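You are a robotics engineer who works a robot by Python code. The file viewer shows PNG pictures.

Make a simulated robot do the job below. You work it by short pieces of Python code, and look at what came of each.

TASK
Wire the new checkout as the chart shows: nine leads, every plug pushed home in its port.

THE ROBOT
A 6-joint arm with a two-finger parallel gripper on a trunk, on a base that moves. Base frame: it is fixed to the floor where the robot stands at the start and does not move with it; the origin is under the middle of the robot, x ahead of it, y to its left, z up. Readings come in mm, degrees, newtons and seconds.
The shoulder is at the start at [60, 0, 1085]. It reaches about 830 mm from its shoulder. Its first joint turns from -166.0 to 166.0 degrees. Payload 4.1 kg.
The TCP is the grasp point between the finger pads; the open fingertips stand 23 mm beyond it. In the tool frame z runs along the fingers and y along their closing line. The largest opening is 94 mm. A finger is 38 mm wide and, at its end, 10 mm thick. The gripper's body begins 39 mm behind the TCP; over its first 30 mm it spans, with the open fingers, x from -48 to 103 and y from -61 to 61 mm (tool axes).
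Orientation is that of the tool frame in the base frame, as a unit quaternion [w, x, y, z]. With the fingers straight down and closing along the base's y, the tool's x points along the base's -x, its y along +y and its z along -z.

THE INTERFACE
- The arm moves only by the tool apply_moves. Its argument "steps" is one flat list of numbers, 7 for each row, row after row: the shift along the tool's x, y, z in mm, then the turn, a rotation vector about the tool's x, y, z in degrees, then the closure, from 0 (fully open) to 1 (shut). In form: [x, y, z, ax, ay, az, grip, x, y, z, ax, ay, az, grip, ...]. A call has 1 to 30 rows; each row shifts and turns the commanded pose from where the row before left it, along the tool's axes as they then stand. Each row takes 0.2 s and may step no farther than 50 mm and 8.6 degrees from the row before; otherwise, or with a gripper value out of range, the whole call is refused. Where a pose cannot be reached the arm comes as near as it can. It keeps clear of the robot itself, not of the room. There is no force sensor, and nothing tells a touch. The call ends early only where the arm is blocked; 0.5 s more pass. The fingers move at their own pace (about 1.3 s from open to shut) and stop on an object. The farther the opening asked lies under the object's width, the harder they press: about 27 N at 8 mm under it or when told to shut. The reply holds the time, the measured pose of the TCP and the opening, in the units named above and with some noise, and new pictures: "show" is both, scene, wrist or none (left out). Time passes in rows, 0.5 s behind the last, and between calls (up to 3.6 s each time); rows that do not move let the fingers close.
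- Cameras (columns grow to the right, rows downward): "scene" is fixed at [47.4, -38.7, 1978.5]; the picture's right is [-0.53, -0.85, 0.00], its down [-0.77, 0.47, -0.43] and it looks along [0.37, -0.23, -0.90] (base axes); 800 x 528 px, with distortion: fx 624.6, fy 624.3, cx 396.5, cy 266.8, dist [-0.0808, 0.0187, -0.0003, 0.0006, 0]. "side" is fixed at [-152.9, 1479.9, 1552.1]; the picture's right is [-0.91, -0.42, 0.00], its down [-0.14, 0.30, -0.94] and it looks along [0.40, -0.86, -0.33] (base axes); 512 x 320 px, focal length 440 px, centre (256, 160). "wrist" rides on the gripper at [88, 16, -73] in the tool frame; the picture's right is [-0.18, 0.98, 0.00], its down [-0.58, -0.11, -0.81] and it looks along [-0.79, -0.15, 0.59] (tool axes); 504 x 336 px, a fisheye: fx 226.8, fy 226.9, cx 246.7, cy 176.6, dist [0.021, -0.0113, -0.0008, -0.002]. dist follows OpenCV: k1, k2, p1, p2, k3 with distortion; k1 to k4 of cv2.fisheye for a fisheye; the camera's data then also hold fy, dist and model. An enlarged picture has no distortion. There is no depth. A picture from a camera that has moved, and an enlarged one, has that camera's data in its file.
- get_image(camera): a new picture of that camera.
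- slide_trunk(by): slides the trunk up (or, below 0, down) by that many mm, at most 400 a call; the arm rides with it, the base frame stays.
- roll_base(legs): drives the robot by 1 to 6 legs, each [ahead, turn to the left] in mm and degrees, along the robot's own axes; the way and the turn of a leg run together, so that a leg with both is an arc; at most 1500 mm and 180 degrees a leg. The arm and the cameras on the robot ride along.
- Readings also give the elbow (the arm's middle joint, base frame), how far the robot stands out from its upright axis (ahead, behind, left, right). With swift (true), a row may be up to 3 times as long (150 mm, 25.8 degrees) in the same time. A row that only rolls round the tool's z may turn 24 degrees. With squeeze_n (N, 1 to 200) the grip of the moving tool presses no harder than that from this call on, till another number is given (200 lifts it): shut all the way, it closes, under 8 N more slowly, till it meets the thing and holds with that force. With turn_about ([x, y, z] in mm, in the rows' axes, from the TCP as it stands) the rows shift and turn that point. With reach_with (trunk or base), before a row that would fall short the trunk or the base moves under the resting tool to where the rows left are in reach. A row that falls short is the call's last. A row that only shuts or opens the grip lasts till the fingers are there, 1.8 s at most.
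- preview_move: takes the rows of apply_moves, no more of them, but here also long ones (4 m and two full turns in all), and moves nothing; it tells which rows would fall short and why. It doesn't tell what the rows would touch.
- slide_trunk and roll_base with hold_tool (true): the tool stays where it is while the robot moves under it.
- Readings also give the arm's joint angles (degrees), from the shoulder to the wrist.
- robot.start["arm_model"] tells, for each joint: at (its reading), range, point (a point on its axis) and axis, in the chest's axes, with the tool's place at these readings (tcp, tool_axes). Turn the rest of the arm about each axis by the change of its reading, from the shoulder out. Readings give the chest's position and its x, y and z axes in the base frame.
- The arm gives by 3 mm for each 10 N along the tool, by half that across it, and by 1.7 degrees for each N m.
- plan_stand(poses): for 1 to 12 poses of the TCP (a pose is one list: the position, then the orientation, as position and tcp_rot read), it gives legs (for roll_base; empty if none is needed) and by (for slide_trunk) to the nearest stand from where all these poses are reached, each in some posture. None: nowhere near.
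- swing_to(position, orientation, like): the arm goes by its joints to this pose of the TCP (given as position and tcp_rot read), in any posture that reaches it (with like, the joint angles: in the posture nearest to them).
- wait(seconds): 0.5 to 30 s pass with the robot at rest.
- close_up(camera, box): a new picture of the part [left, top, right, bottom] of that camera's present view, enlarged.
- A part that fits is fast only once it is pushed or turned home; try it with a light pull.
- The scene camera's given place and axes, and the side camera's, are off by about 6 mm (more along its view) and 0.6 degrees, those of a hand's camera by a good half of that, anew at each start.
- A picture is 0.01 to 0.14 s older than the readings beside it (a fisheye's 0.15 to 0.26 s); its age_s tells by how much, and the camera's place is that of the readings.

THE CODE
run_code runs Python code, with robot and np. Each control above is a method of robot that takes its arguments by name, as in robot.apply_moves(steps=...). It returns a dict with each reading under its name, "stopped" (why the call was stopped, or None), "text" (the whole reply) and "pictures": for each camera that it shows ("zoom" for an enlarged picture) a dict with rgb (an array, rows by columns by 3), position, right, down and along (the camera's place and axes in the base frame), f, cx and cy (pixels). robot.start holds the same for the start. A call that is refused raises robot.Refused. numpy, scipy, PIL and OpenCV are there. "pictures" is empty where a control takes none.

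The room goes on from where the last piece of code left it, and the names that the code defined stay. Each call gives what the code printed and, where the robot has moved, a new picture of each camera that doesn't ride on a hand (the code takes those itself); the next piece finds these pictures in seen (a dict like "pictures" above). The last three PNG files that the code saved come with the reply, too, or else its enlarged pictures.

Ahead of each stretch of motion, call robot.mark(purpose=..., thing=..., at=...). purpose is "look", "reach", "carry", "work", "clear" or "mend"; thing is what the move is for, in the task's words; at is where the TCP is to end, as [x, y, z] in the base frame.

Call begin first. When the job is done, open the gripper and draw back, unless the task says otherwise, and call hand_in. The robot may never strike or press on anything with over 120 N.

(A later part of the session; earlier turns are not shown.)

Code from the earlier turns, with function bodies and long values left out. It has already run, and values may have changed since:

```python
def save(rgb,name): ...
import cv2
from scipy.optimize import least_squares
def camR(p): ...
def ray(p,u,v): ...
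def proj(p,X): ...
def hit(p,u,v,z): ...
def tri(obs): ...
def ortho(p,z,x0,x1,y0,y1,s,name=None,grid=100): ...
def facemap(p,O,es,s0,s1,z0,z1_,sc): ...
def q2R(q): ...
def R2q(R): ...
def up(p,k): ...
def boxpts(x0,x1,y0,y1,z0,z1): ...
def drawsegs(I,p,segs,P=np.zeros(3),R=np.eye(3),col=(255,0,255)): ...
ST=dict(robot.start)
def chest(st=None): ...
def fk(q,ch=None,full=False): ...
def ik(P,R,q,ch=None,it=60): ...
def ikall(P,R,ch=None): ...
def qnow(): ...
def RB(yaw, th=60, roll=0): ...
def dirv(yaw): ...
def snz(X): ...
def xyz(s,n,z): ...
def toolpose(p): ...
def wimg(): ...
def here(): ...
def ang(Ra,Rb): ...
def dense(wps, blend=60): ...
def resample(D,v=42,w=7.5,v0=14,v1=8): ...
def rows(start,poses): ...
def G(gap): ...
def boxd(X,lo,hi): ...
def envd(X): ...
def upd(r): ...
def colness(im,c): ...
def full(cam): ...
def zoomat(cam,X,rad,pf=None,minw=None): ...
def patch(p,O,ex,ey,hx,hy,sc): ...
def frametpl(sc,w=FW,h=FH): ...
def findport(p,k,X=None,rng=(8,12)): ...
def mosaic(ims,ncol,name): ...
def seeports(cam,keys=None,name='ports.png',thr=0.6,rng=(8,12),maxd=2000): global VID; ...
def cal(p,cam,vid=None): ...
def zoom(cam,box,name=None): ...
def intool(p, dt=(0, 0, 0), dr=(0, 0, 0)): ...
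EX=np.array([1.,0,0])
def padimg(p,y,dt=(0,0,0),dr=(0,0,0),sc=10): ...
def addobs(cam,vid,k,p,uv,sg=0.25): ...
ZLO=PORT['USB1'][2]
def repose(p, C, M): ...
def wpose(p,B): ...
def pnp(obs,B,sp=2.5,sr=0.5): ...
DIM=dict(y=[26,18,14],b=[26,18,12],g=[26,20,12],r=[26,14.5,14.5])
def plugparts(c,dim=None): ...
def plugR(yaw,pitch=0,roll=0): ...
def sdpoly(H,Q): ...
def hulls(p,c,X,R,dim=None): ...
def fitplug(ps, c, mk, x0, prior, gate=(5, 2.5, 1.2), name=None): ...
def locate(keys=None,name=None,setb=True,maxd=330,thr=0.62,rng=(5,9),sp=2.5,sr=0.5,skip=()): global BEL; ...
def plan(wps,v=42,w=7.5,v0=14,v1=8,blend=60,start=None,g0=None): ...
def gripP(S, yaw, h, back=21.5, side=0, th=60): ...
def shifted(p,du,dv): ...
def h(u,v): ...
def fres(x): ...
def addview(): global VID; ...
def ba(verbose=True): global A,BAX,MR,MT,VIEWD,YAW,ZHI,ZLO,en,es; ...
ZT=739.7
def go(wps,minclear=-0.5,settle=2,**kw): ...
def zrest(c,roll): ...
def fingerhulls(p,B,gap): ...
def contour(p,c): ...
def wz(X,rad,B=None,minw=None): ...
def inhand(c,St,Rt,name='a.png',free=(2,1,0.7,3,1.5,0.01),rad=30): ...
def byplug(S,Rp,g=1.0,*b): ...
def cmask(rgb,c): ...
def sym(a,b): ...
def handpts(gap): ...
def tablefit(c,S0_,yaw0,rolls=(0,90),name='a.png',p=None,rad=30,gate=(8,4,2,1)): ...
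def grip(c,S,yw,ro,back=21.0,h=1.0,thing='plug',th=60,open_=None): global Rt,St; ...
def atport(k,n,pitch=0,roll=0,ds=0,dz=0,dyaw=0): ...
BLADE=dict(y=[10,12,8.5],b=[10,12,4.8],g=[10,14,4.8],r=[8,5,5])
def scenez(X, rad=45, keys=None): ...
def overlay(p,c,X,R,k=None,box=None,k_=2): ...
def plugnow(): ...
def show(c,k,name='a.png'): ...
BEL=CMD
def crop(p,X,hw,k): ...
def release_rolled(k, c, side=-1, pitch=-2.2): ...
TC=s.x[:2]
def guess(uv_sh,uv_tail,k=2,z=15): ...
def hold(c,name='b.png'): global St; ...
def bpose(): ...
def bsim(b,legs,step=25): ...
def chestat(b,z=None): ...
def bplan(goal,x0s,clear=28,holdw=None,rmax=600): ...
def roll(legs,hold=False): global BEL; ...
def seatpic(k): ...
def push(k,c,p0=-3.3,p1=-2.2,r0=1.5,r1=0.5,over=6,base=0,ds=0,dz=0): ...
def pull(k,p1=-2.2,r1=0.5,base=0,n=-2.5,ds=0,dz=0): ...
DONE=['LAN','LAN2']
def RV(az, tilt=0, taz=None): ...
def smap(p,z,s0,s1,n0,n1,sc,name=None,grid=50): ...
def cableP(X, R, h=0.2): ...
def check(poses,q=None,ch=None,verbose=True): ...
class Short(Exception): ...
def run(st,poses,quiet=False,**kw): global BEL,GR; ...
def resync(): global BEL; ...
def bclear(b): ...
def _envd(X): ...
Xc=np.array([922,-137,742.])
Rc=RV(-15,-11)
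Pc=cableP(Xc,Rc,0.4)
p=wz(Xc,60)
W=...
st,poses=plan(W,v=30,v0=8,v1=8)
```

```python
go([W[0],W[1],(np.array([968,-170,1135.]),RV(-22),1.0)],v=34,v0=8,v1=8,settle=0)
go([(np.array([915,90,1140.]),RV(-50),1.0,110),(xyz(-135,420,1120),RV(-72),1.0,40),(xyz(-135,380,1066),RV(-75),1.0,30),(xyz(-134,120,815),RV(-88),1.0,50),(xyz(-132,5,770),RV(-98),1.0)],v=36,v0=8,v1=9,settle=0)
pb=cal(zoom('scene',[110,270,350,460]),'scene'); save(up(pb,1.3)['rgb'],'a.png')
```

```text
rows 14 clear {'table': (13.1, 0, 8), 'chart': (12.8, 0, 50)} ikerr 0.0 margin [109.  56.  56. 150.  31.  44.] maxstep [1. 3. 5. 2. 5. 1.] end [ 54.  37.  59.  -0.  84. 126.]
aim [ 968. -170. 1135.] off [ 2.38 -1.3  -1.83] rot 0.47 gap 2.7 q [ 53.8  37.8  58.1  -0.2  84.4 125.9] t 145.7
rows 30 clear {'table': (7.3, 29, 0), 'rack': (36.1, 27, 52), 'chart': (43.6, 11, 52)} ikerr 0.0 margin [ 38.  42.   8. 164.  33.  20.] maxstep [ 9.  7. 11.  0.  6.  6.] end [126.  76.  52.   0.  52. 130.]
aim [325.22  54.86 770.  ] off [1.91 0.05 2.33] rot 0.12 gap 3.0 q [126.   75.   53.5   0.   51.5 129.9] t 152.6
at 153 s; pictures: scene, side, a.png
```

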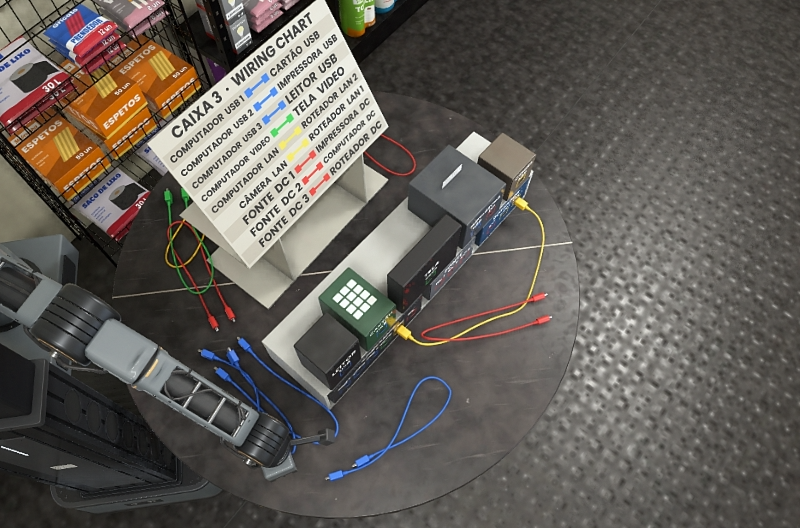

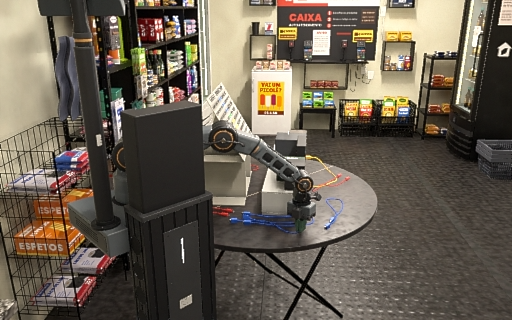

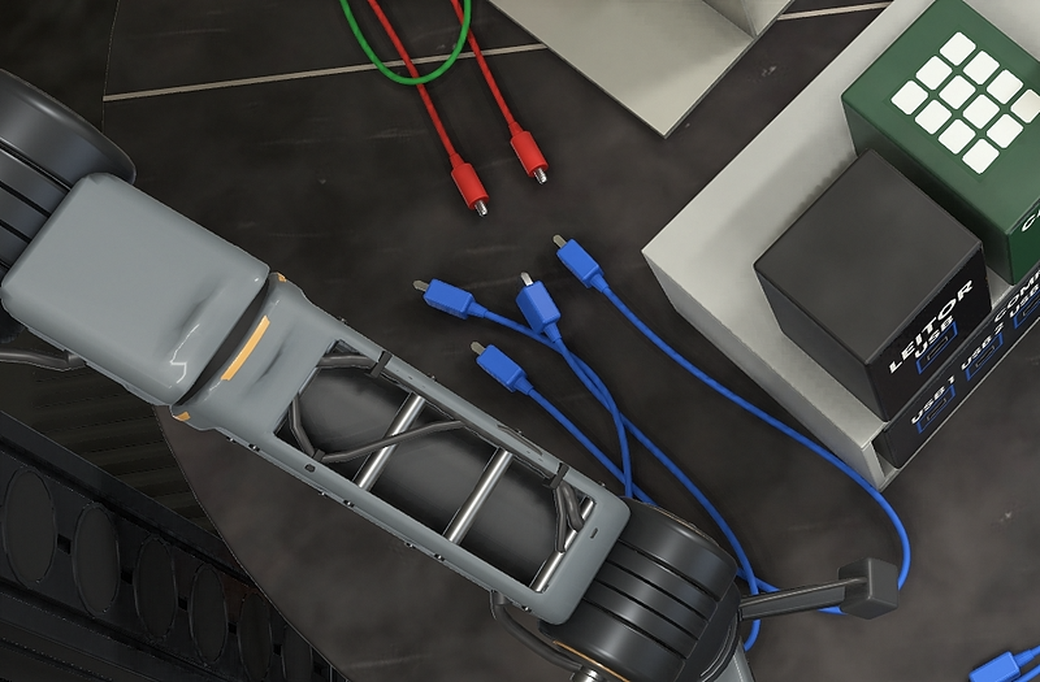

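```python
robot.mark(purpose='clear',thing='blue USB lead',at=list(BEL[0]+[0,0,60]))
run(BEL,[(BEL[0],BEL[1],G(22))],quiet=True)
robot.mark(purpose='reach',thing='left red DC lead',at=[920,22,770])
W=[(BEL[0]+[10,8,75],RV(-95),G(26),50),(np.array([620,95,930.]),RV(-10),G(30),120),(np.array([905,45,880.]),RV(85),G(30))]
st,poses=plan(W,v=45,w=8.4,v0=10); qs,*_=check(poses); print(np.round(qs[::3]))
```

```text
rows 25 clear {'table': (25.8, 0, 0), 'rack': (24.6, 4, 52), 'chart': (1.7, 19, 50)} ikerr 0.0 margin [ 38.  46.  10. 164.  63.  43.] maxstep [ 5.  8. 10.  0.  3.  7.] end [ 56.  25. 131.  -0.  23.  17.]
[[126.  72.  56.   0.  52. 129.]
 [124.  53.  81.   0.  46. 114.]
 [119.  40. 101.  -0.  39.  93.]
 [113.  28. 118.  -0.  34.  75.]
 [103.  19. 129.  -0.  31.  59.]
 [ 91.  17. 135.  -0.  28.  47.]
 [ 77.  19. 137.  -0.  25.  36.]
 [ 63.  22. 134.  -0.  23.  25.]
 [ 56.  25. 131.  -0.  23.  17.]]
at 153 s; pictures: scene, side
```

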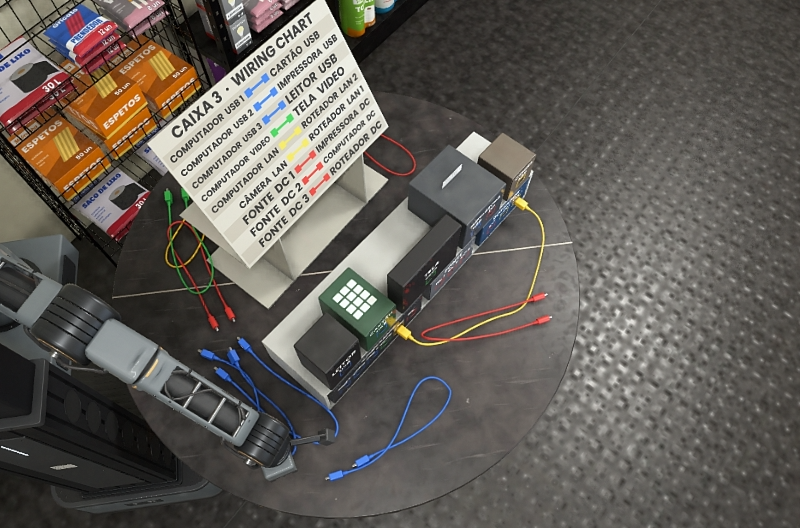

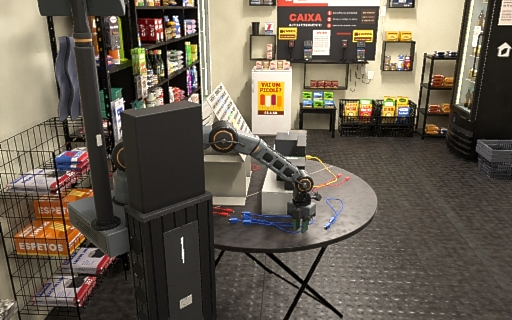

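```python
W=[(BEL[0]+[10,8,75],RV(-95),G(26),50),(np.array([560,110,920.]),RV(-25),G(30),100),(np.array([790,115,915.]),RV(45),G(30),90),(np.array([912,40,865.]),RV(85),G(30))]
go(W,v=45,w=8.4,v0=10,minclear=5)
pw=wz(np.array([905,20,748.]),75); save(up(pw,1.6)['rgb'],'a.png')
ps=cal(zoom('scene',[150,190,236,290]),'scene'); save(ps['rgb'],'b.png')
```

```text
rows 25 clear {'table': (25.8, 0, 0), 'rack': (32.3, 4, 52), 'chart': (27.6, 21, 24), 'self': (52.1, 20, 52)} ikerr 0.0 margin [ 38.  46.   2. 164.  63.  43.] maxstep [ 6.  8. 10.  0.  3.  7.] end [ 55.  29. 130.  -0.  22.  18.]
aim [912.  40. 865.] off [ 0.95 -0.7   0.22] rot 0.20 gap 30.1 q [ 54.4  28.6 129.5  -0.4  22.2  18.9] t 158.9
at 159 s; pictures: scene, side, a.png, b.png
```

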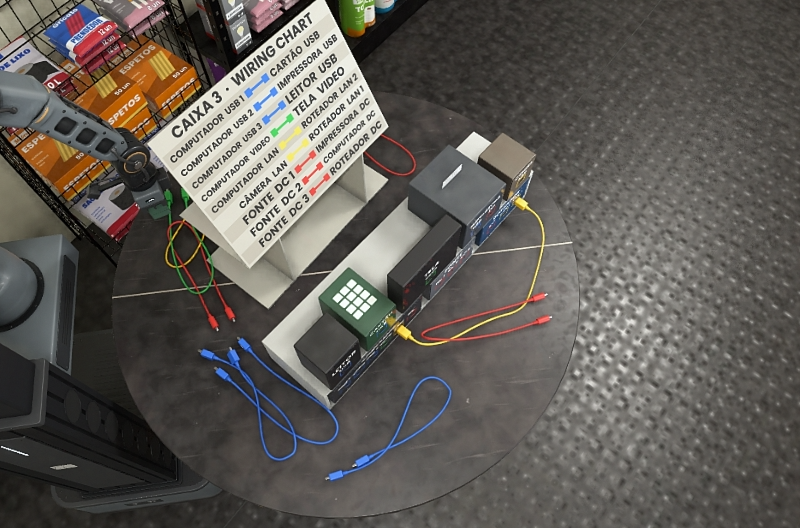

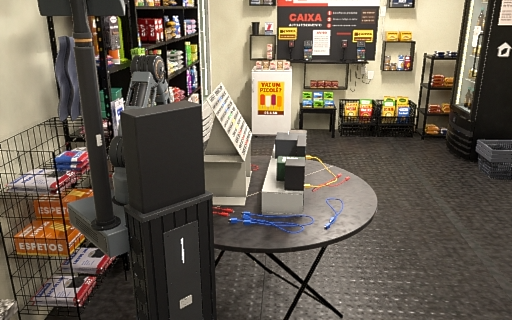

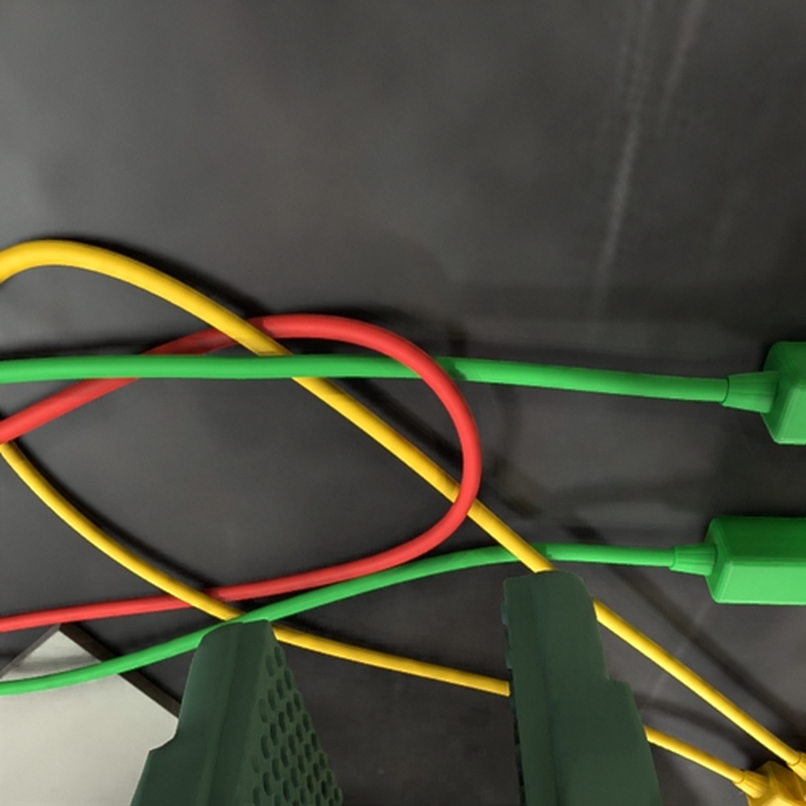

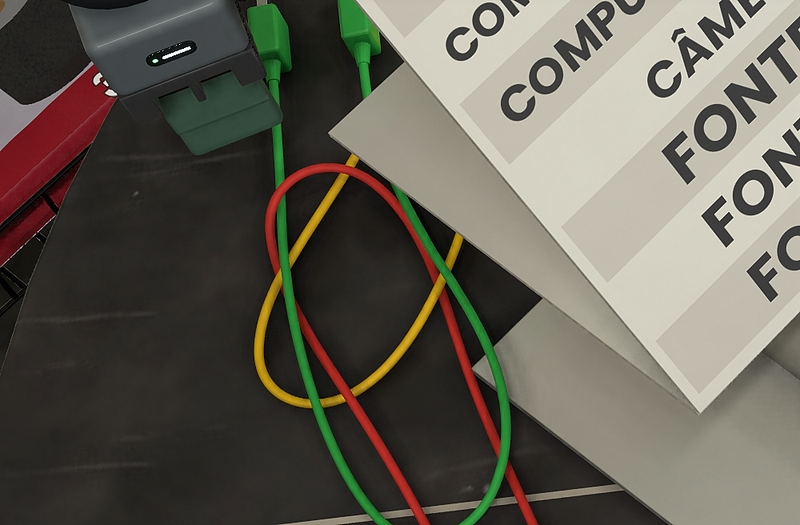

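```python
pw16=up(pw,1.6)
def trace(p,c,box):
    m=cmask(p['rgb'],c); x0,y0,x1,y1=box; ys,xs=np.nonzero(m[y0:y1,x0:x1]); return np.c_[xs+x0,ys+y0].astype(float)
for n,a,b in[('red/green',(430,371),(281,189)),('red/yellow',(464,499),(343,169)),('green/yellow',(283,366),(286,263)),('g tail',(726,390),(276,90))]:
    print(n,tri([(pw16,*a),(ps,*b)]))
for uv,d in[((470,450),None),((510,368),None),((420,461),None)]: print(uv,hit(pw16,*uv,750),hit(pw16,*uv,743))
# apparent thickness gives a second height estimate
m=cmask(pw16['rgb'],'r'); print('red width px',m[452,440:510].sum(),'mm/px',np.linalg.norm(hit(pw16,470,450,750)-pw16['position'])/pw16['f'])
```

```text
red/green (array([918.56,  42.87, 752.35]), [2.7, 2.7])
red/yellow (array([917.41,  14.06, 749.26]), [0.6, 0.6])
green/yellow (array([887.71,  53.2 , 747.97]), [0.2, 0.2])
g tail (array([975.65,  22.52, 745.8 ]), [1.6, 1.6])
(470, 450) [921.21  25.98 750.  ] [920.63  22.35 743.  ]
(510, 368) [933.11  40.37 750.  ] [932.98  37.28 743.  ]
(420, 461) [909.82  26.68 750.  ] [908.8   23.08 743.  ]
red width px 24 mm/px 0.2484907396758218
at 159 s; pictures: none, as the robot has not moved
```

```python
Rc=RV(88,-20); Pc=np.array([921,22,747.6])-Rc@[-19,0,23]
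robot.mark(purpose='reach',thing='left red DC lead',at=list(Pc))
go([(Pc+[0,4,35],Rc,G(20),20),(Pc,Rc,G(17))],v=25,v1=3,settle=0)
run(BEL,[(BEL[0],BEL[1],1.0)]*2)
p=wz(np.array([921,25,752.]),45)
if ST['finger_gap']>1.5:
    robot.mark(purpose='carry',thing='red DC lead out of the weave, to the front of the rack',at=[200,-200,770])
    go([(Pc+[0,8,60],Rc,1.0,40),(np.array([905,62,960.]),RV(88,-8),1.0)],v=20,v0=6,v1=8,settle=0)
save(p['rgb'],'a.png'); save(cal(zoom('scene',[110,150,290,350]),'scene')['rgb'],'b.png'); save(up(wimg(),2)['rgb'],'c.png')
```

```text
rows 6 clear {'table': (-5.1, 5, 8), 'chart': (55.1, 0, 14), 'self': (46.0, 2, 52)} ikerr 0.0 margin [111.  70.   9.  99.  92. 127.] maxstep [ 2.  5.  3. 72. 16. 72.] end [ 49.  48. 135.  19. -23.   2.]
Traceback (most recent call last):
  File "code80", line 4, in <module>
    go([(Pc+[0,4,35],Rc,G(20),20),(Pc,Rc,G(17))],v=25,v1=3,settle=0)
    ~~^^^^^^^^^^^^^^^^^^^^^^^^^^^^^^^^^^^^^^^^^^^^^^^^^^^^^^^^^^^^^^
  File "code33", line 7, in go
    assert min(v[0] for v in worst.values())>minclear, 'clearance'
           ^^^^^^^^^^^^^^^^^^^^^^^^^^^^^^^^^^^^^^^^^^
AssertionError: clearance
at 159 s; pictures: none, as the robot has not moved
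```

```python
Rc=RV(88,20); Pc=np.array([921,22,747.6])-Rc@[-19,0,23]
robot.mark(purpose='reach',thing='left red DC lead',at=list(Pc))
go([(Pc+[0,0,35],Rc,G(20),20),(Pc,Rc,G(17))],v=25,v1=3,settle=0)
run(BEL,[(BEL[0],BEL[1],1.0)]*2)
p=wz(np.array([921,25,752.]),45)
if ST['finger_gap']>1.5:
    robot.mark(purpose='carry',thing='red DC lead out of the weave, to the front of the rack',at=[200,-200,770])
    go([(Pc+[0,8,60],Rc,1.0,40),(np.array([905,62,960.]),RV(88,8),1.0)],v=20,v0=6,v1=8,settle=0)
save(p['rgb'],'a.png'); save(cal(zoom('scene',[110,150,290,350]),'scene')['rgb'],'b.png'); save(up(wimg(),2)['rgb'],'c.png')
```

```text
rows 6 clear {'table': (7.9, 5, 0), 'chart': (41.8, 5, 56)} ikerr 0.0 margin [108.  66.  21. 156.  75. 158.] maxstep [0. 6. 6. 2. 7. 4.] end [ 56.  52. 110.   8.  38.   7.]
aim [921.35  31.98 775.71] off [1.55 0.83 0.09] rot 0.38 gap 21.5 q [ 55.7  51.6 110.    7.8  38.5   7.1] t 160.7
aim [921.35  31.98 775.71] off [1.4  0.54 0.11] rot 0.39 gap 3.2 q [ 55.7  51.6 109.9   7.7  38.5   7.1] t 161.7
rows 11 clear {'table': (17.4, 0, 0), 'chart': (42.9, 0, 56)} ikerr 0.0 margin [108.  68.  18. 156.  70. 160.] maxstep [0. 4. 2. 1. 1. 1.] end [ 56.  13. 129.   3.  45.  12.]
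aim [905.  62. 960.] off [ 1.1  -0.29 -0.24] rot 0.21 gap 3.2 q [ 55.8  13.1 129.4   2.7  45.2  12. ] t 164.4
at 165 s; pictures: scene, side, a.png, b.png, c.png
```

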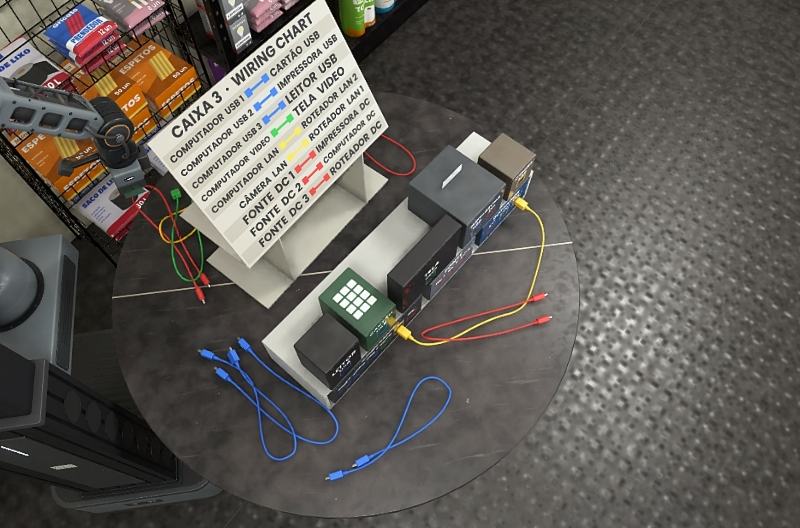

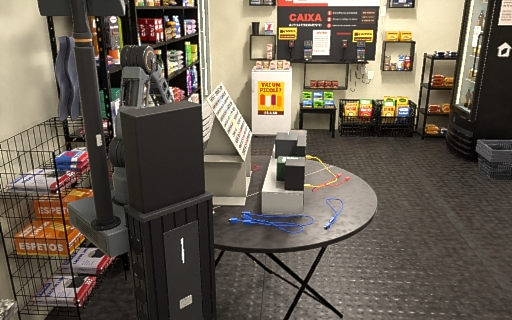

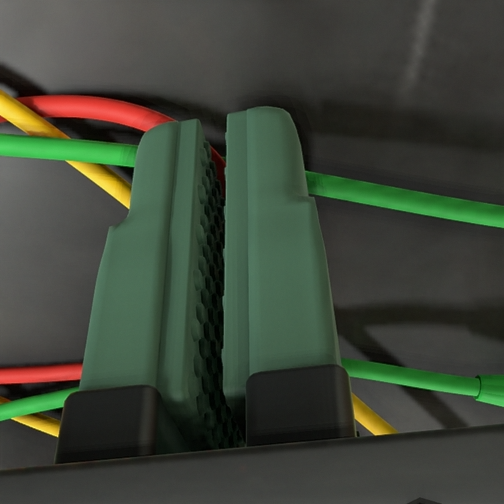

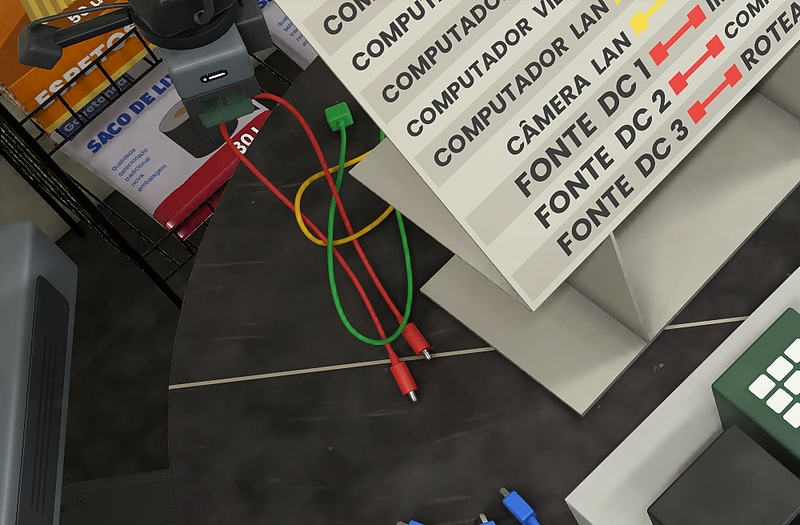

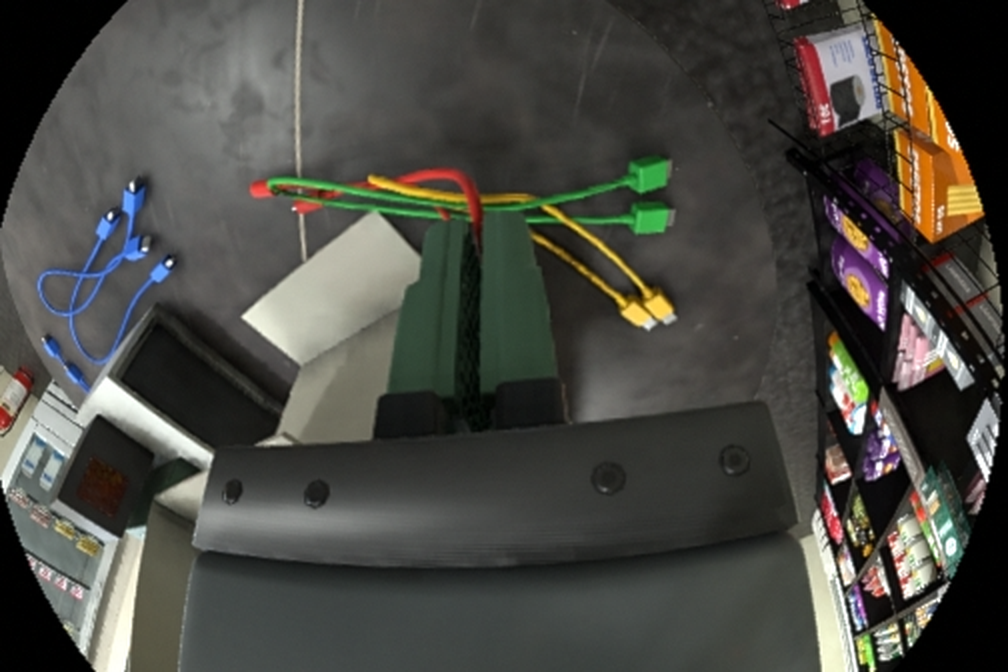

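```python
go([(np.array([890,68,1060.]),RV(88,4),1.0,50),(np.array([860,80,1150.]),RV(88,0),1.0)],v=18,v0=6,v1=6,settle=3)
save(cal(zoom('scene',[70,100,300,350]),'scene')['rgb'],'b.png'); save(up(wimg(),2)['rgb'],'c.png')
```

```text
rows 13 clear {'chart': (55.7, 9, 12)} ikerr 0.0 margin [101.  70.  17. 162.  43. 160.] maxstep [1. 3. 1. 0. 2. 1.] end [ 63. -14. 122.  -0.  72.   7.]
aim [ 860.   80. 1150.] off [ 1.51 -0.95  0.25] rot 0.37 gap 3.2 q [ 62.4 -13.7 121.6  -0.1  72.5   7.4] t 167.9
at 168 s; pictures: scene, side, b.png, c.png
```

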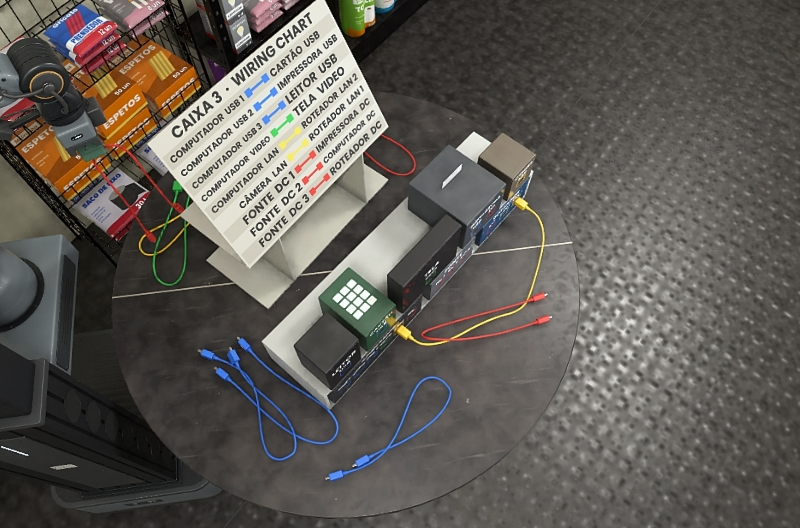

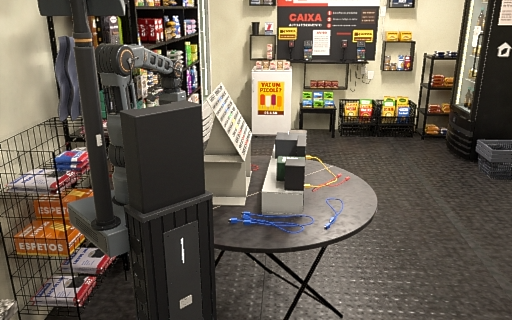

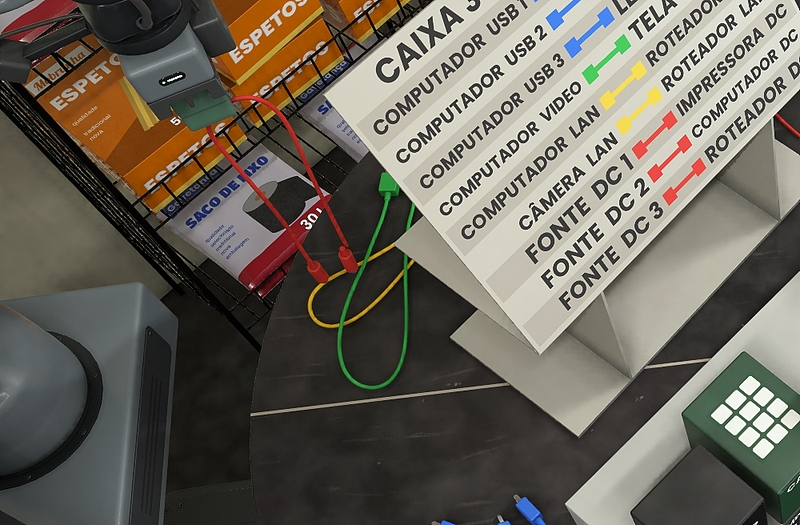

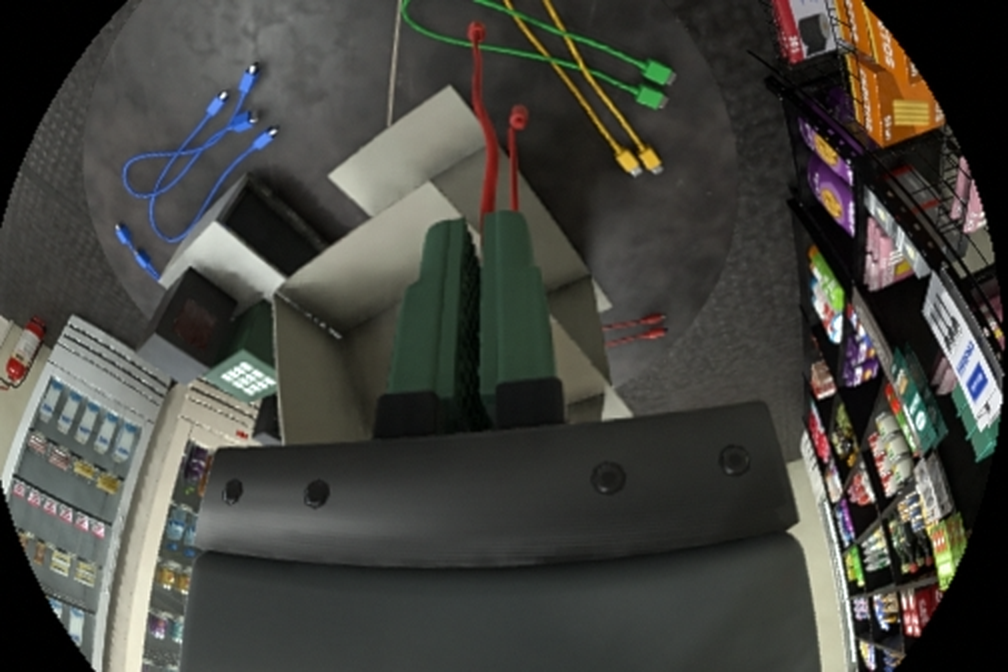

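```python
legs=bplan(np.array([110,150,-22.]),[[[-350,0],[-650,115],[40,-115]],[[-650,0],[0,-80],[520,80]],[[-800,55],[0,-130],[300,75]]],clear=30)
b0=bpose(); C0,CR0=chestat(b0); rel=CR0.T@(BEL[0]-C0)
for b in bsim(b0,legs,120)[::3]:
    C,CR=chestat(b); X=C+CR@rel; d=_envd(np.array([X,X-[0,0,320],X+[0,0,177]])); print(np.round(b),np.round(X),{k:np.round(v) for k,v in d.items() if k!='table'})
```

```text
1554 [[-66.0, 0.0], [-795.0, 91.0], [54.0, -91.0]] [108.74 150.95 -21.9 ] clear 30
3496 [[-802.0, 0.0], [-0.0, -95.0], [581.0, 69.0]] [108.06 150.16 -47.9 ] clear 32
1983 [[-806.0, 46.0], [0.0, -129.0], [275.0, 82.0]] [106.45 151.26 -22.9 ] clear 38
[780. 393. -22.] [ 860.   80. 1150.] {'rack': array([461., 347., 565.]), 'chart': array([103., 116., 153.])}
[679. 431. -17.] [ 785.  126. 1150.] {'rack': array([424., 296., 533.]), 'chart': array([122., 147., 163.])}
[556. 453.  -3.] [ 734.  184. 1150.] {'rack': array([420., 289., 527.]), 'chart': array([187., 209., 216.])}
[431. 443.  12.] [ 671.  227. 1150.] {'rack': array([411., 284., 518.]), 'chart': array([248., 265., 270.])}
[312. 403.  26.] [ 598.  253. 1150.] {'rack': array([397., 280., 507.]), 'chart': array([296., 309., 323.])}
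[208. 334.  40.] [ 522.  260. 1150.] {'rack': array([382., 278., 495.]), 'chart': array([337., 338., 373.])}
[123. 242.  55.] [ 446.  248. 1150.] {'rack': array([364., 278., 482.]), 'chart': array([370., 355., 418.])}
[ 64. 131.  69.] [ 376.  217. 1150.] {'rack': array([347., 271., 469.]), 'chart': array([396., 369., 454.])}
[ 68. 139.  55.] [ 391.  145. 1150.] {'rack': array([288., 197., 428.]), 'chart': array([341., 308., 409.])}
[ 74. 145.  40.] [ 388.   71. 1150.] {'rack': array([241., 128., 397.]), 'chart': array([310., 269., 389.])}
[ 81. 150.  26.] [ 367.   -0. 1150.] {'rack': array([210.,  67., 379.]), 'chart': array([310., 264., 397.])}
[ 89. 153.  12.] [ 329.  -64. 1150.] {'rack': array([198.,  33., 373.]), 'chart': array([339., 294., 431.])}
[ 98. 153.  -3.] [ 276. -116. 1150.] {'rack': array([215.,  94., 382.]), 'chart': array([389., 350., 482.])}
[106. 152. -17.] [ 212. -153. 1150.] {'rack': array([255., 167., 406.]), 'chart': array([452., 418., 543.])}
at 168 s; pictures: none, as the robot has not moved
```

```python
roll([[-66,0],[-795,91],[54,-91]]); resync()
```

```text
base [ 92.5 151.1 -20.7] chest [94.2, 147.7, 1084.3] tool [ 184.37 -163.88 1150.01] [185.4, -162.4, 1150.5] [ 184.74 -162.94 1150.05] moved [-675.63 -243.88    0.01] q [ 62.5 -13.8 121.7  -0.1  72.4   7.3] t 181.4
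at 181 s; pictures: scene, side
```

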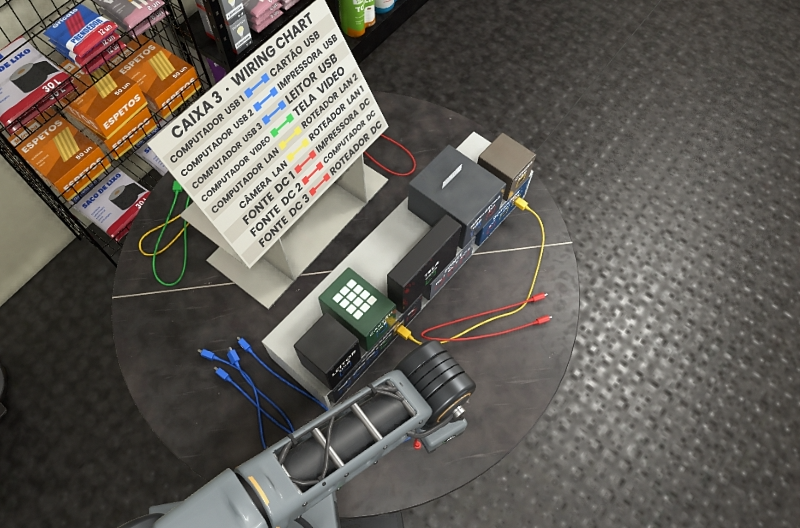

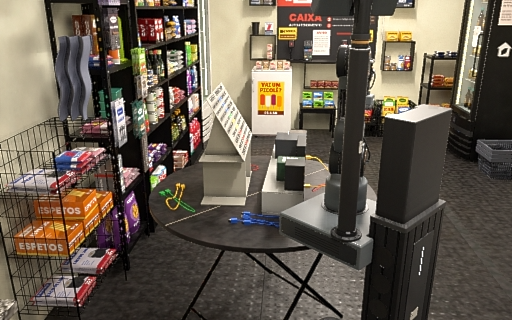

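```python
robot.mark(purpose='carry',thing='red DC lead to the front of the rack',at=list(xyz(-20,-282,772)))
go([(xyz(250,-228,1125),RV(45,0),1.0,80),(xyz(335,-212,1078),RV(28,0),1.0)],v=26,v0=4,v1=4,settle=0)
go([(xyz(300,-218,1030),RV(28,0),1.0,30),(xyz(80,-262,815),RV(28,8),1.0,50),(xyz(-20,-282,773),RV(28,12),1.0)],v=28,v0=8,v1=8,settle=0)
pb=cal(zoom('scene',[340,320,580,500]),'scene'); save(up(pb,1.3)['rgb'],'a.png')
```

```text
rows 15 clear {} ikerr 0.0 margin [101.  71.  27. 164.  33.  99.] maxstep [1. 5. 6. 0. 1. 5.] end [59. 47. 51.  0. 82. 73.]
aim [ 261.91 -456.19 1078.  ] off [0.73 0.21 0.48] rot 0.31 gap 2.6 q [58.5 47.7 50.5  0.  82.  72.7] t 185.1
rows 19 clear {'table': (14.8, 18, 8)} ikerr 0.0 margin [ 76.  72.  15. 129.  37.  99.] maxstep [3. 3. 8. 5. 5. 8.] end [ 88.  45. 132.  35.  14.   8.]
aim [  86.4  -139.77  773.  ] off [0.62 0.84 0.57] rot 0.29 gap 2.9 q [ 88.   44.5 132.5  35.3  14.1   8.1] t 189.7
at 190 s; pictures: scene, side, a.png
```

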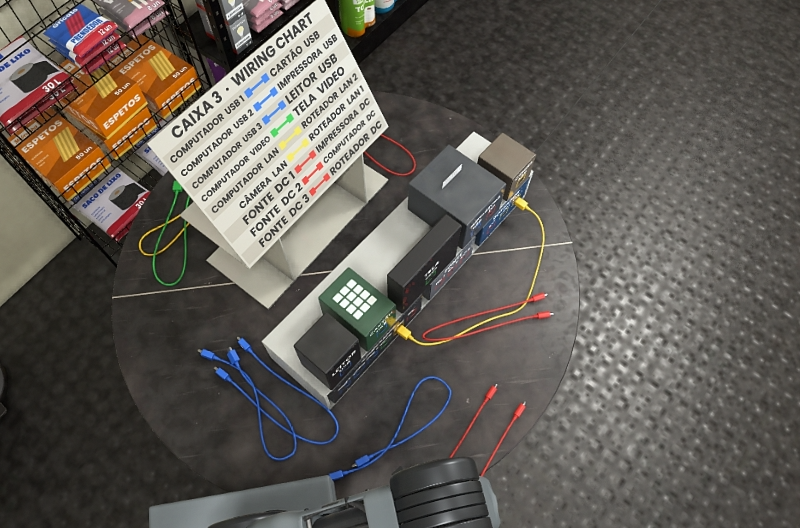

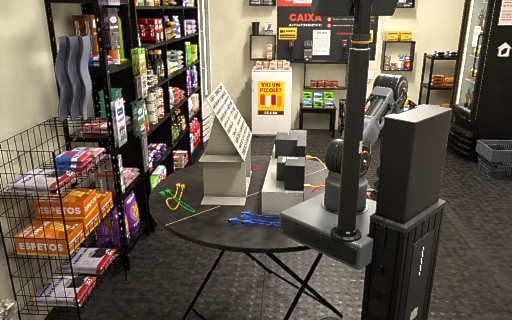

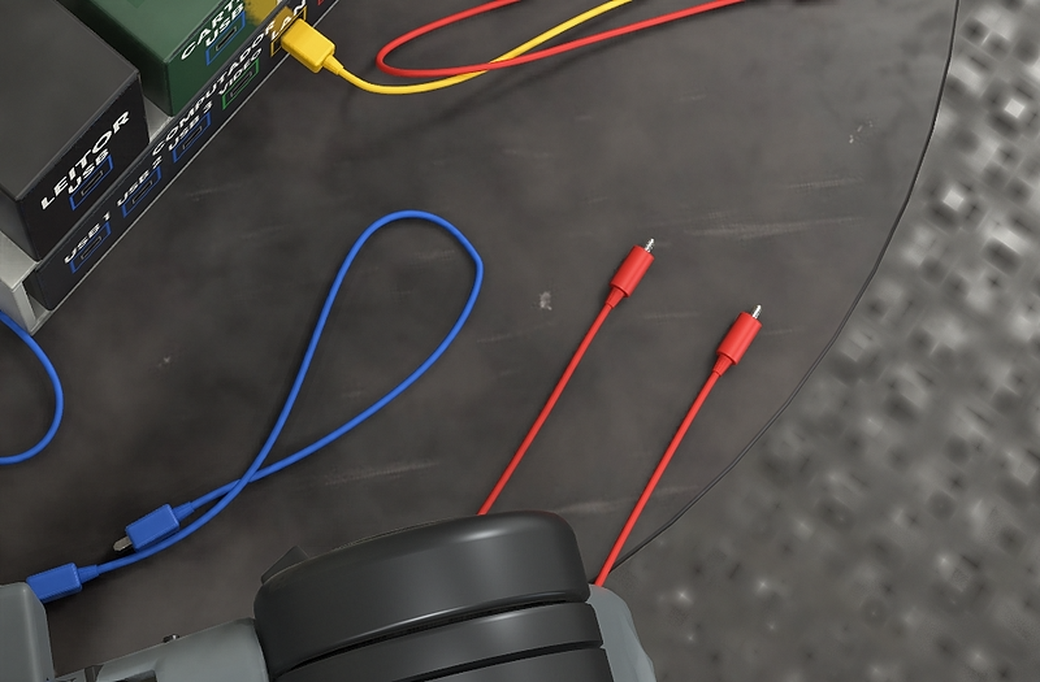

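```python
def scenefit(c,p,uv_sh,uv_tail,name=None):
    a_,b_=hit(p,*uv_sh,ZT+11),hit(p,*uv_tail,ZT+8); yaw=np.degrees(np.arctan2(*(a_-b_)[1::-1]))
    pz=cal(zoomat('scene',a_-12*dirv(yaw),40,cal(full('scene'),'scene'),minw=88),'scene')
    return tablefit(c,a_,yaw,p=pz,name=name,gate=(6,3,1.5))
pb13=up(pb,1.3)
S,yw,_=scenefit('r',pb13,(645,252),(612,303))
robot.mark(purpose='clear',thing='red DC lead',at=list(BEL[0]+[0,0,50]))
run(BEL,[(BEL[0],BEL[1],G(22))],quiet=True)
Pn=gripP(S,yw,50,20); robot.mark(purpose='reach',thing='red DC lead, first plug',at=list(gripP(S,yw,1,20)))
go([(BEL[0]+[12,-18,55],RV(22,16),G(26),35),(Pn+[-25,45,20],RB(yw+10,52),G(32),40),(Pn,RB(yw),G(32))],v=40,w=8.3,v0=10)
locate(skip=DONE,maxd=420)
p=wz(S-12*dirv(yw),30)
x,e,n,_=fitplug([p],'r',lambda x:(np.r_[x[:2],ZT+x[4]/2],plugR(x[2]),[x[3],x[4],x[4]]),np.r_[S[:2],yw,26,14.5],[9,9,9,3,3],name='a.png'); print(x,e,n)
```

```text
roll 0 [ 228.07 -377.71  -66.26] err 0.45 140
rows 15 clear {'table': (23.2, 0, 27)} ikerr 0.0 margin [ 76.  64.  15.   8.  59. 152.] maxstep [ 4.  5.  3. 11.  7.  7.] end [ 69.  54. 122. 156.  56.   2.]
aim [ 215.82 -349.87  817.65] off [ 1.35  1.21 -0.03] rot 0.37 gap 31.7 q [ 68.6  53.7 121.8 155.6  55.8   2.3] t 194.2
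locate 8 shift s,n,z [-1.36  0.95 -0.14] rot [0.34 0.11 0.18] res 0.06 0.11 sd [0.21 0.3  1.53]
[ 215.87 -355.25  -57.9     0.78  100.  ] 0.35360605580664567 140
at 194 s; pictures: scene, side, a.png
```

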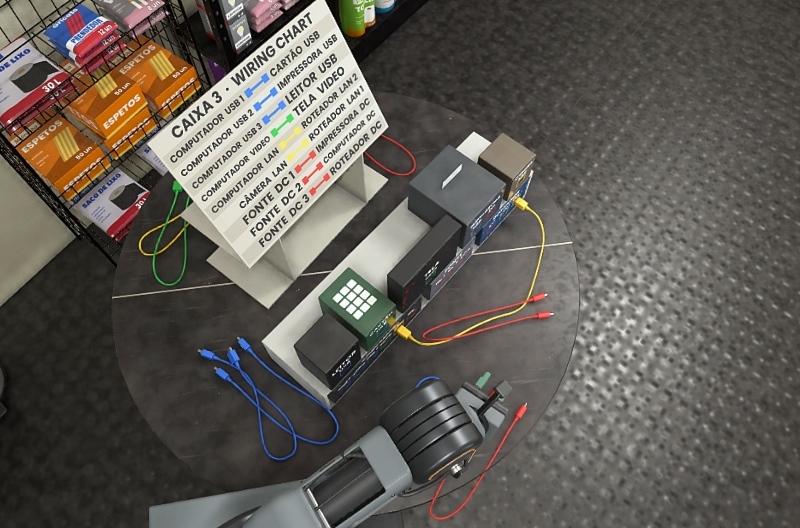

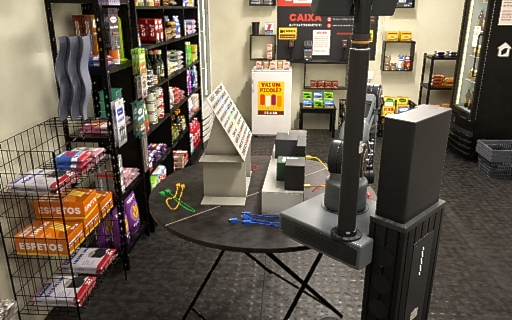

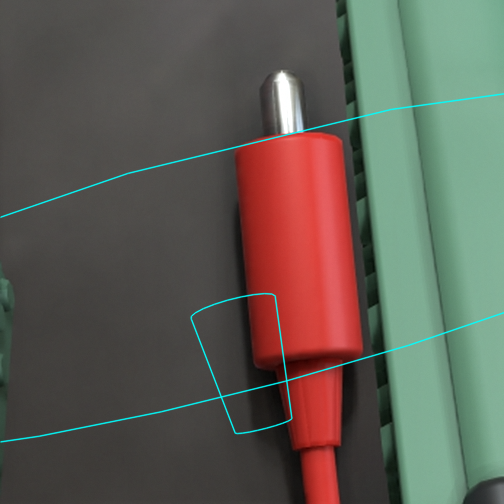

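```python
def fitplug(ps,c,mk,x0,prior,gate=(5,2.5,1.2),name=None):
    Qs=[contour(p,c) for p in ps]; x=np.array(x0,float); x0=x.copy()
    def dist(x,p,Q):
        X,R,dim=mk(x); mm=np.linalg.norm(X-p['position'])/p['f']; return (np.min([sdpoly(H,Q) for H in hulls(p,c,X,R,dim)],0)+0.3)*mm
    for g in gate:
        sel=[Q[np.abs(dist(x,p,Q))<g] for p,Q in zip(ps,Qs)]; k=max(g/4,0.25)
        def f(x):
            d=np.concatenate([dist(x,p,Q) for p,Q in zip(ps,sel)]); return np.r_[np.sign(d)*k*np.sqrt(np.log1p((d/k)**2))/0.5,(x-x0)/np.array(prior)]
        x=x+least_squares(lambda dx:f(x+dx),np.zeros(len(x)),method='lm',max_nfev=200,diff_step=1e-3).x
    d=np.concatenate([dist(x,p,Q) for p,Q in zip(ps,sel)]); X,R,dim=mk(x); ims=[]
    for p in ps:
        im=np.clip(255*(p['rgb']/255.)**0.8,0,255).astype(np.uint8)
        for H in hulls(p,c,X,R,dim)[:2]: cv2.polylines(im,[np.round(H*16).astype(np.int32)],True,(255,0,255) if c!='r' else (0,255,255),1,cv2.LINE_AA,4)
        ims.append(im)
    if name: mosaic(ims,len(ims),name)
    return x,float(np.mean(np.minimum(np.abs(d),1))),len(d),ims
def autoguess(p,c,X0,z=9,rmax=45):
    # body blob nearest to X0: its centre and axis, tip towards the side without cable
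    sc=4; im=patch(p,np.r_[X0[:2],ZT+z],np.array([0,-1.,0]),EX,70,70,sc); m=cmask(im,c)
    body=cv2.morphologyEx(m,cv2.MORPH_OPEN,cv2.getStructuringElement(cv2.MORPH_ELLIPSE,(int(9.5*sc)|1,)*2)); n,lab,stt,cen=cv2.connectedComponentsWithStats(body)
    i=1+np.argmin(np.linalg.norm(cen[1:]-70*sc,axis=1)); ys,xs=np.nonzero(lab==i); Pw=np.c_[X0[0]+70-ys/sc,X0[1]+70-xs/sc]; cc=Pw.mean(0); a=np.linalg.svd(Pw-cc,full_matrices=False)[2][0]
    ys,xs=np.nonzero(m); Q=np.c_[X0[0]+70-ys/sc,X0[1]+70-xs/sc]-cc; t=Q@a; l_=np.abs(Q@[-a[1],a[0]])
    if ((t>17)&(t<26)&(l_<7)).sum()>((t<-17)&(t>-26)&(l_<7)).sum(): a=-a
    return np.r_[cc+13*a,ZT+z],np.degrees(np.arctan2(a[1],a[0]))
S,yw=autoguess(p,'r',S); print(S,yw)
x,e,n,_=fitplug([p],'r',lambda x:(np.r_[x[:2],ZT+x[4]/2],plugR(x[2]),[x[3],x[4],x[4]]),np.r_[S[:2],yw,26,14.5],[9,9,9,3,3],name='a.png'); print(x,e,n)
print('pin',np.linalg.norm(hit(p,282,68,ZT+7)[:2]-x[:2]),np.linalg.norm(hit(p,261,110,ZT+7)-hit(p,303,106,ZT+7)))
```

```text
[ 222.31 -379.97  748.7 ] -67.10931768219237
[ 222.78 -380.99  -67.22   26.27   13.19] 0.15208978741103638 314
pin 9.453147409463057 5.009233762781997
at 194 s; pictures: a.png
```

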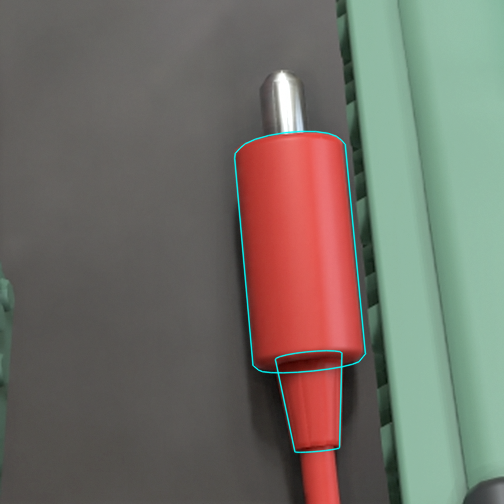

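```python
DIM['r']=[26,13,13]; BLADE['r']=[9.5,5,5]
S=np.r_[x[:2],ZT+6.5]; yw=x[2]
grip('r',S,yw,0,back=21,h=0.5,thing='red DC lead, first plug')
hold('r')
print(ST['finger_gap'])
W=[byplug(S+[3,0,50],plugR(yw+10),1.0,35),byplug(xyz(252,-120,ZT+95),plugR(5),1.0,45),byplug(xyz(249,-42,ZLO+14),plugR(YAW),1.0,18),byplug(*atport('CDC',-16))]
robot.mark(purpose='carry',thing='red plug to COMPUTADOR DC',at=list(W[-1][0]))
go(W,v=32,w=8,v1=4)
locate(skip=DONE,rng=(6,10)); show('r','CDC')
```

```text
rows 6 clear {'table': (0.5, 5, 0)} ikerr 0.0 margin [ 95.  55.  26.   7.  56. 170.] maxstep [0. 2. 1. 0. 1. 0.] end [ 69.  63. 116. 157.  59.   0.]
aim [ 210.62 -352.03  768.15] off [ 1.09 -0.76  0.5 ] rot 0.44 gap 30.4 q [ 69.   63.3 115.6 157.7  59.2   0.1] t 196.1
aim [ 210.62 -352.03  768.15] off [ 1.02 -1.03  0.61] rot 0.45 gap 11.8 q [ 69.   63.3 115.5 157.7  59.2   0.1] t 196.9
in hand: fwd,left,up,yaw,pitch,roll [-0.82  0.1   0.1  -0.   -0.    0.  ] err 0.13 180 shoulder [ 30.6    0.1  -21.86]
11.8
rows 15 clear {'table': (19.5, 0, 0), 'rack': (17.2, 14, 9)} ikerr 0.0 margin [ 89.  50.  29.  13.  46. 138.] maxstep [ 3.  5.  4. 11.  3.  4.] end [58. 68. 82. 68. 68. 33.]
aim [ 392.84 -323.22  810.86] off [ 0.59 -1.    1.32] rot 0.47 gap 11.8 q [58.4 67.2 81.9 68.4 67.6 33.2] t 200.5
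locate 9 shift s,n,z [ 0.26 -0.72  1.51] rot [-0.43  0.21 -0.38] res 0.03 0.08 sd [0.06 0.11 0.1 ]
shoulder from port s,n,z [  0.59 -16.84   1.34] scene reg [[0.4, 1.7], [0.9, 1.4], [0.6, 1.8]]
at 201 s; pictures: scene, side, b.png, a.png
```

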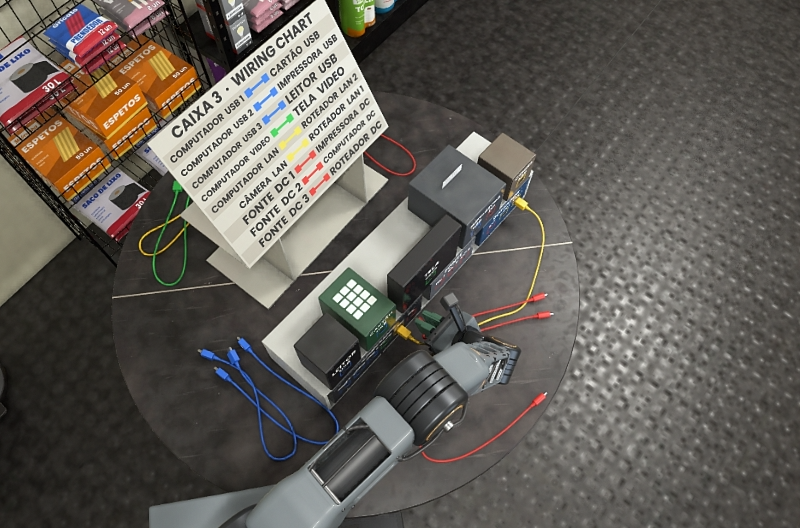

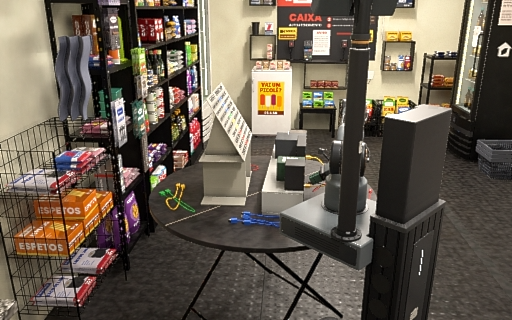

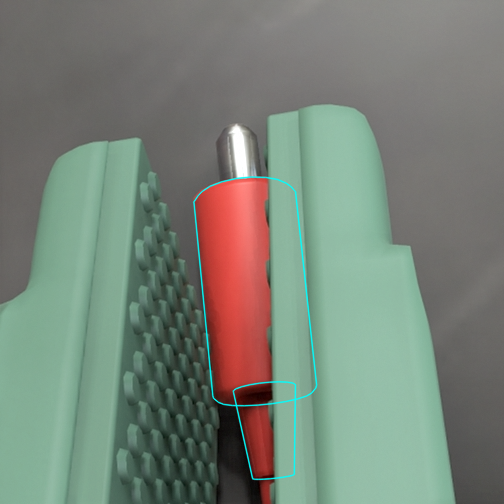

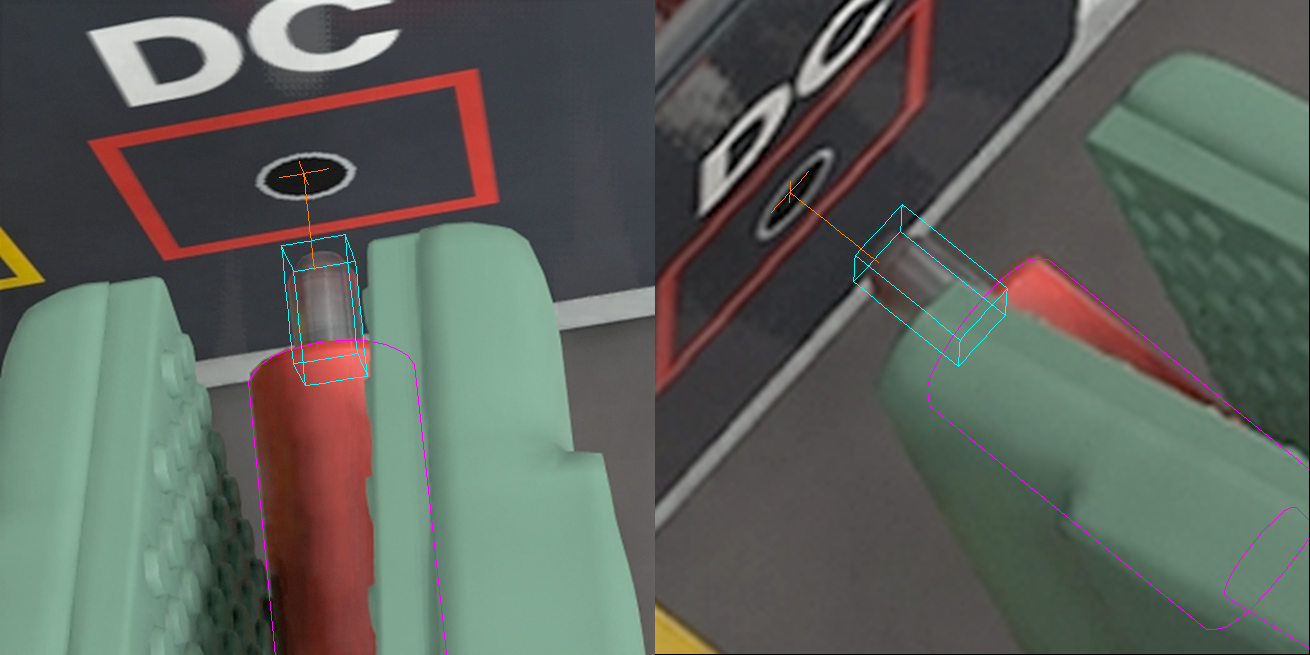

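```python
i1=push('CDC','r',0,0,0,0,over=5); mosaic(list(i1),2,'a.png')
```

```text
rows 8 clear {'table': (43.2, 2, 0), 'rack': (-3.8, 7, 9)} ikerr 0.0 margin [106.  51.  65.  94.  47. 139.] maxstep [0. 0. 0. 0. 0. 0.] end [56. 67. 82. 70. 67. 33.]
aim [ 412.83 -316.78  810.86] off [-5.21 -2.09  0.08] rot 0.24 gap 11.8 q [56.4 67.4 81.8 69.5 66.8 33.8] t 202.6
lag s,n,z 0.576313187546267 -6.374616223496843 -0.4867721538175829
at 203 s; pictures: scene, side, a.png
```

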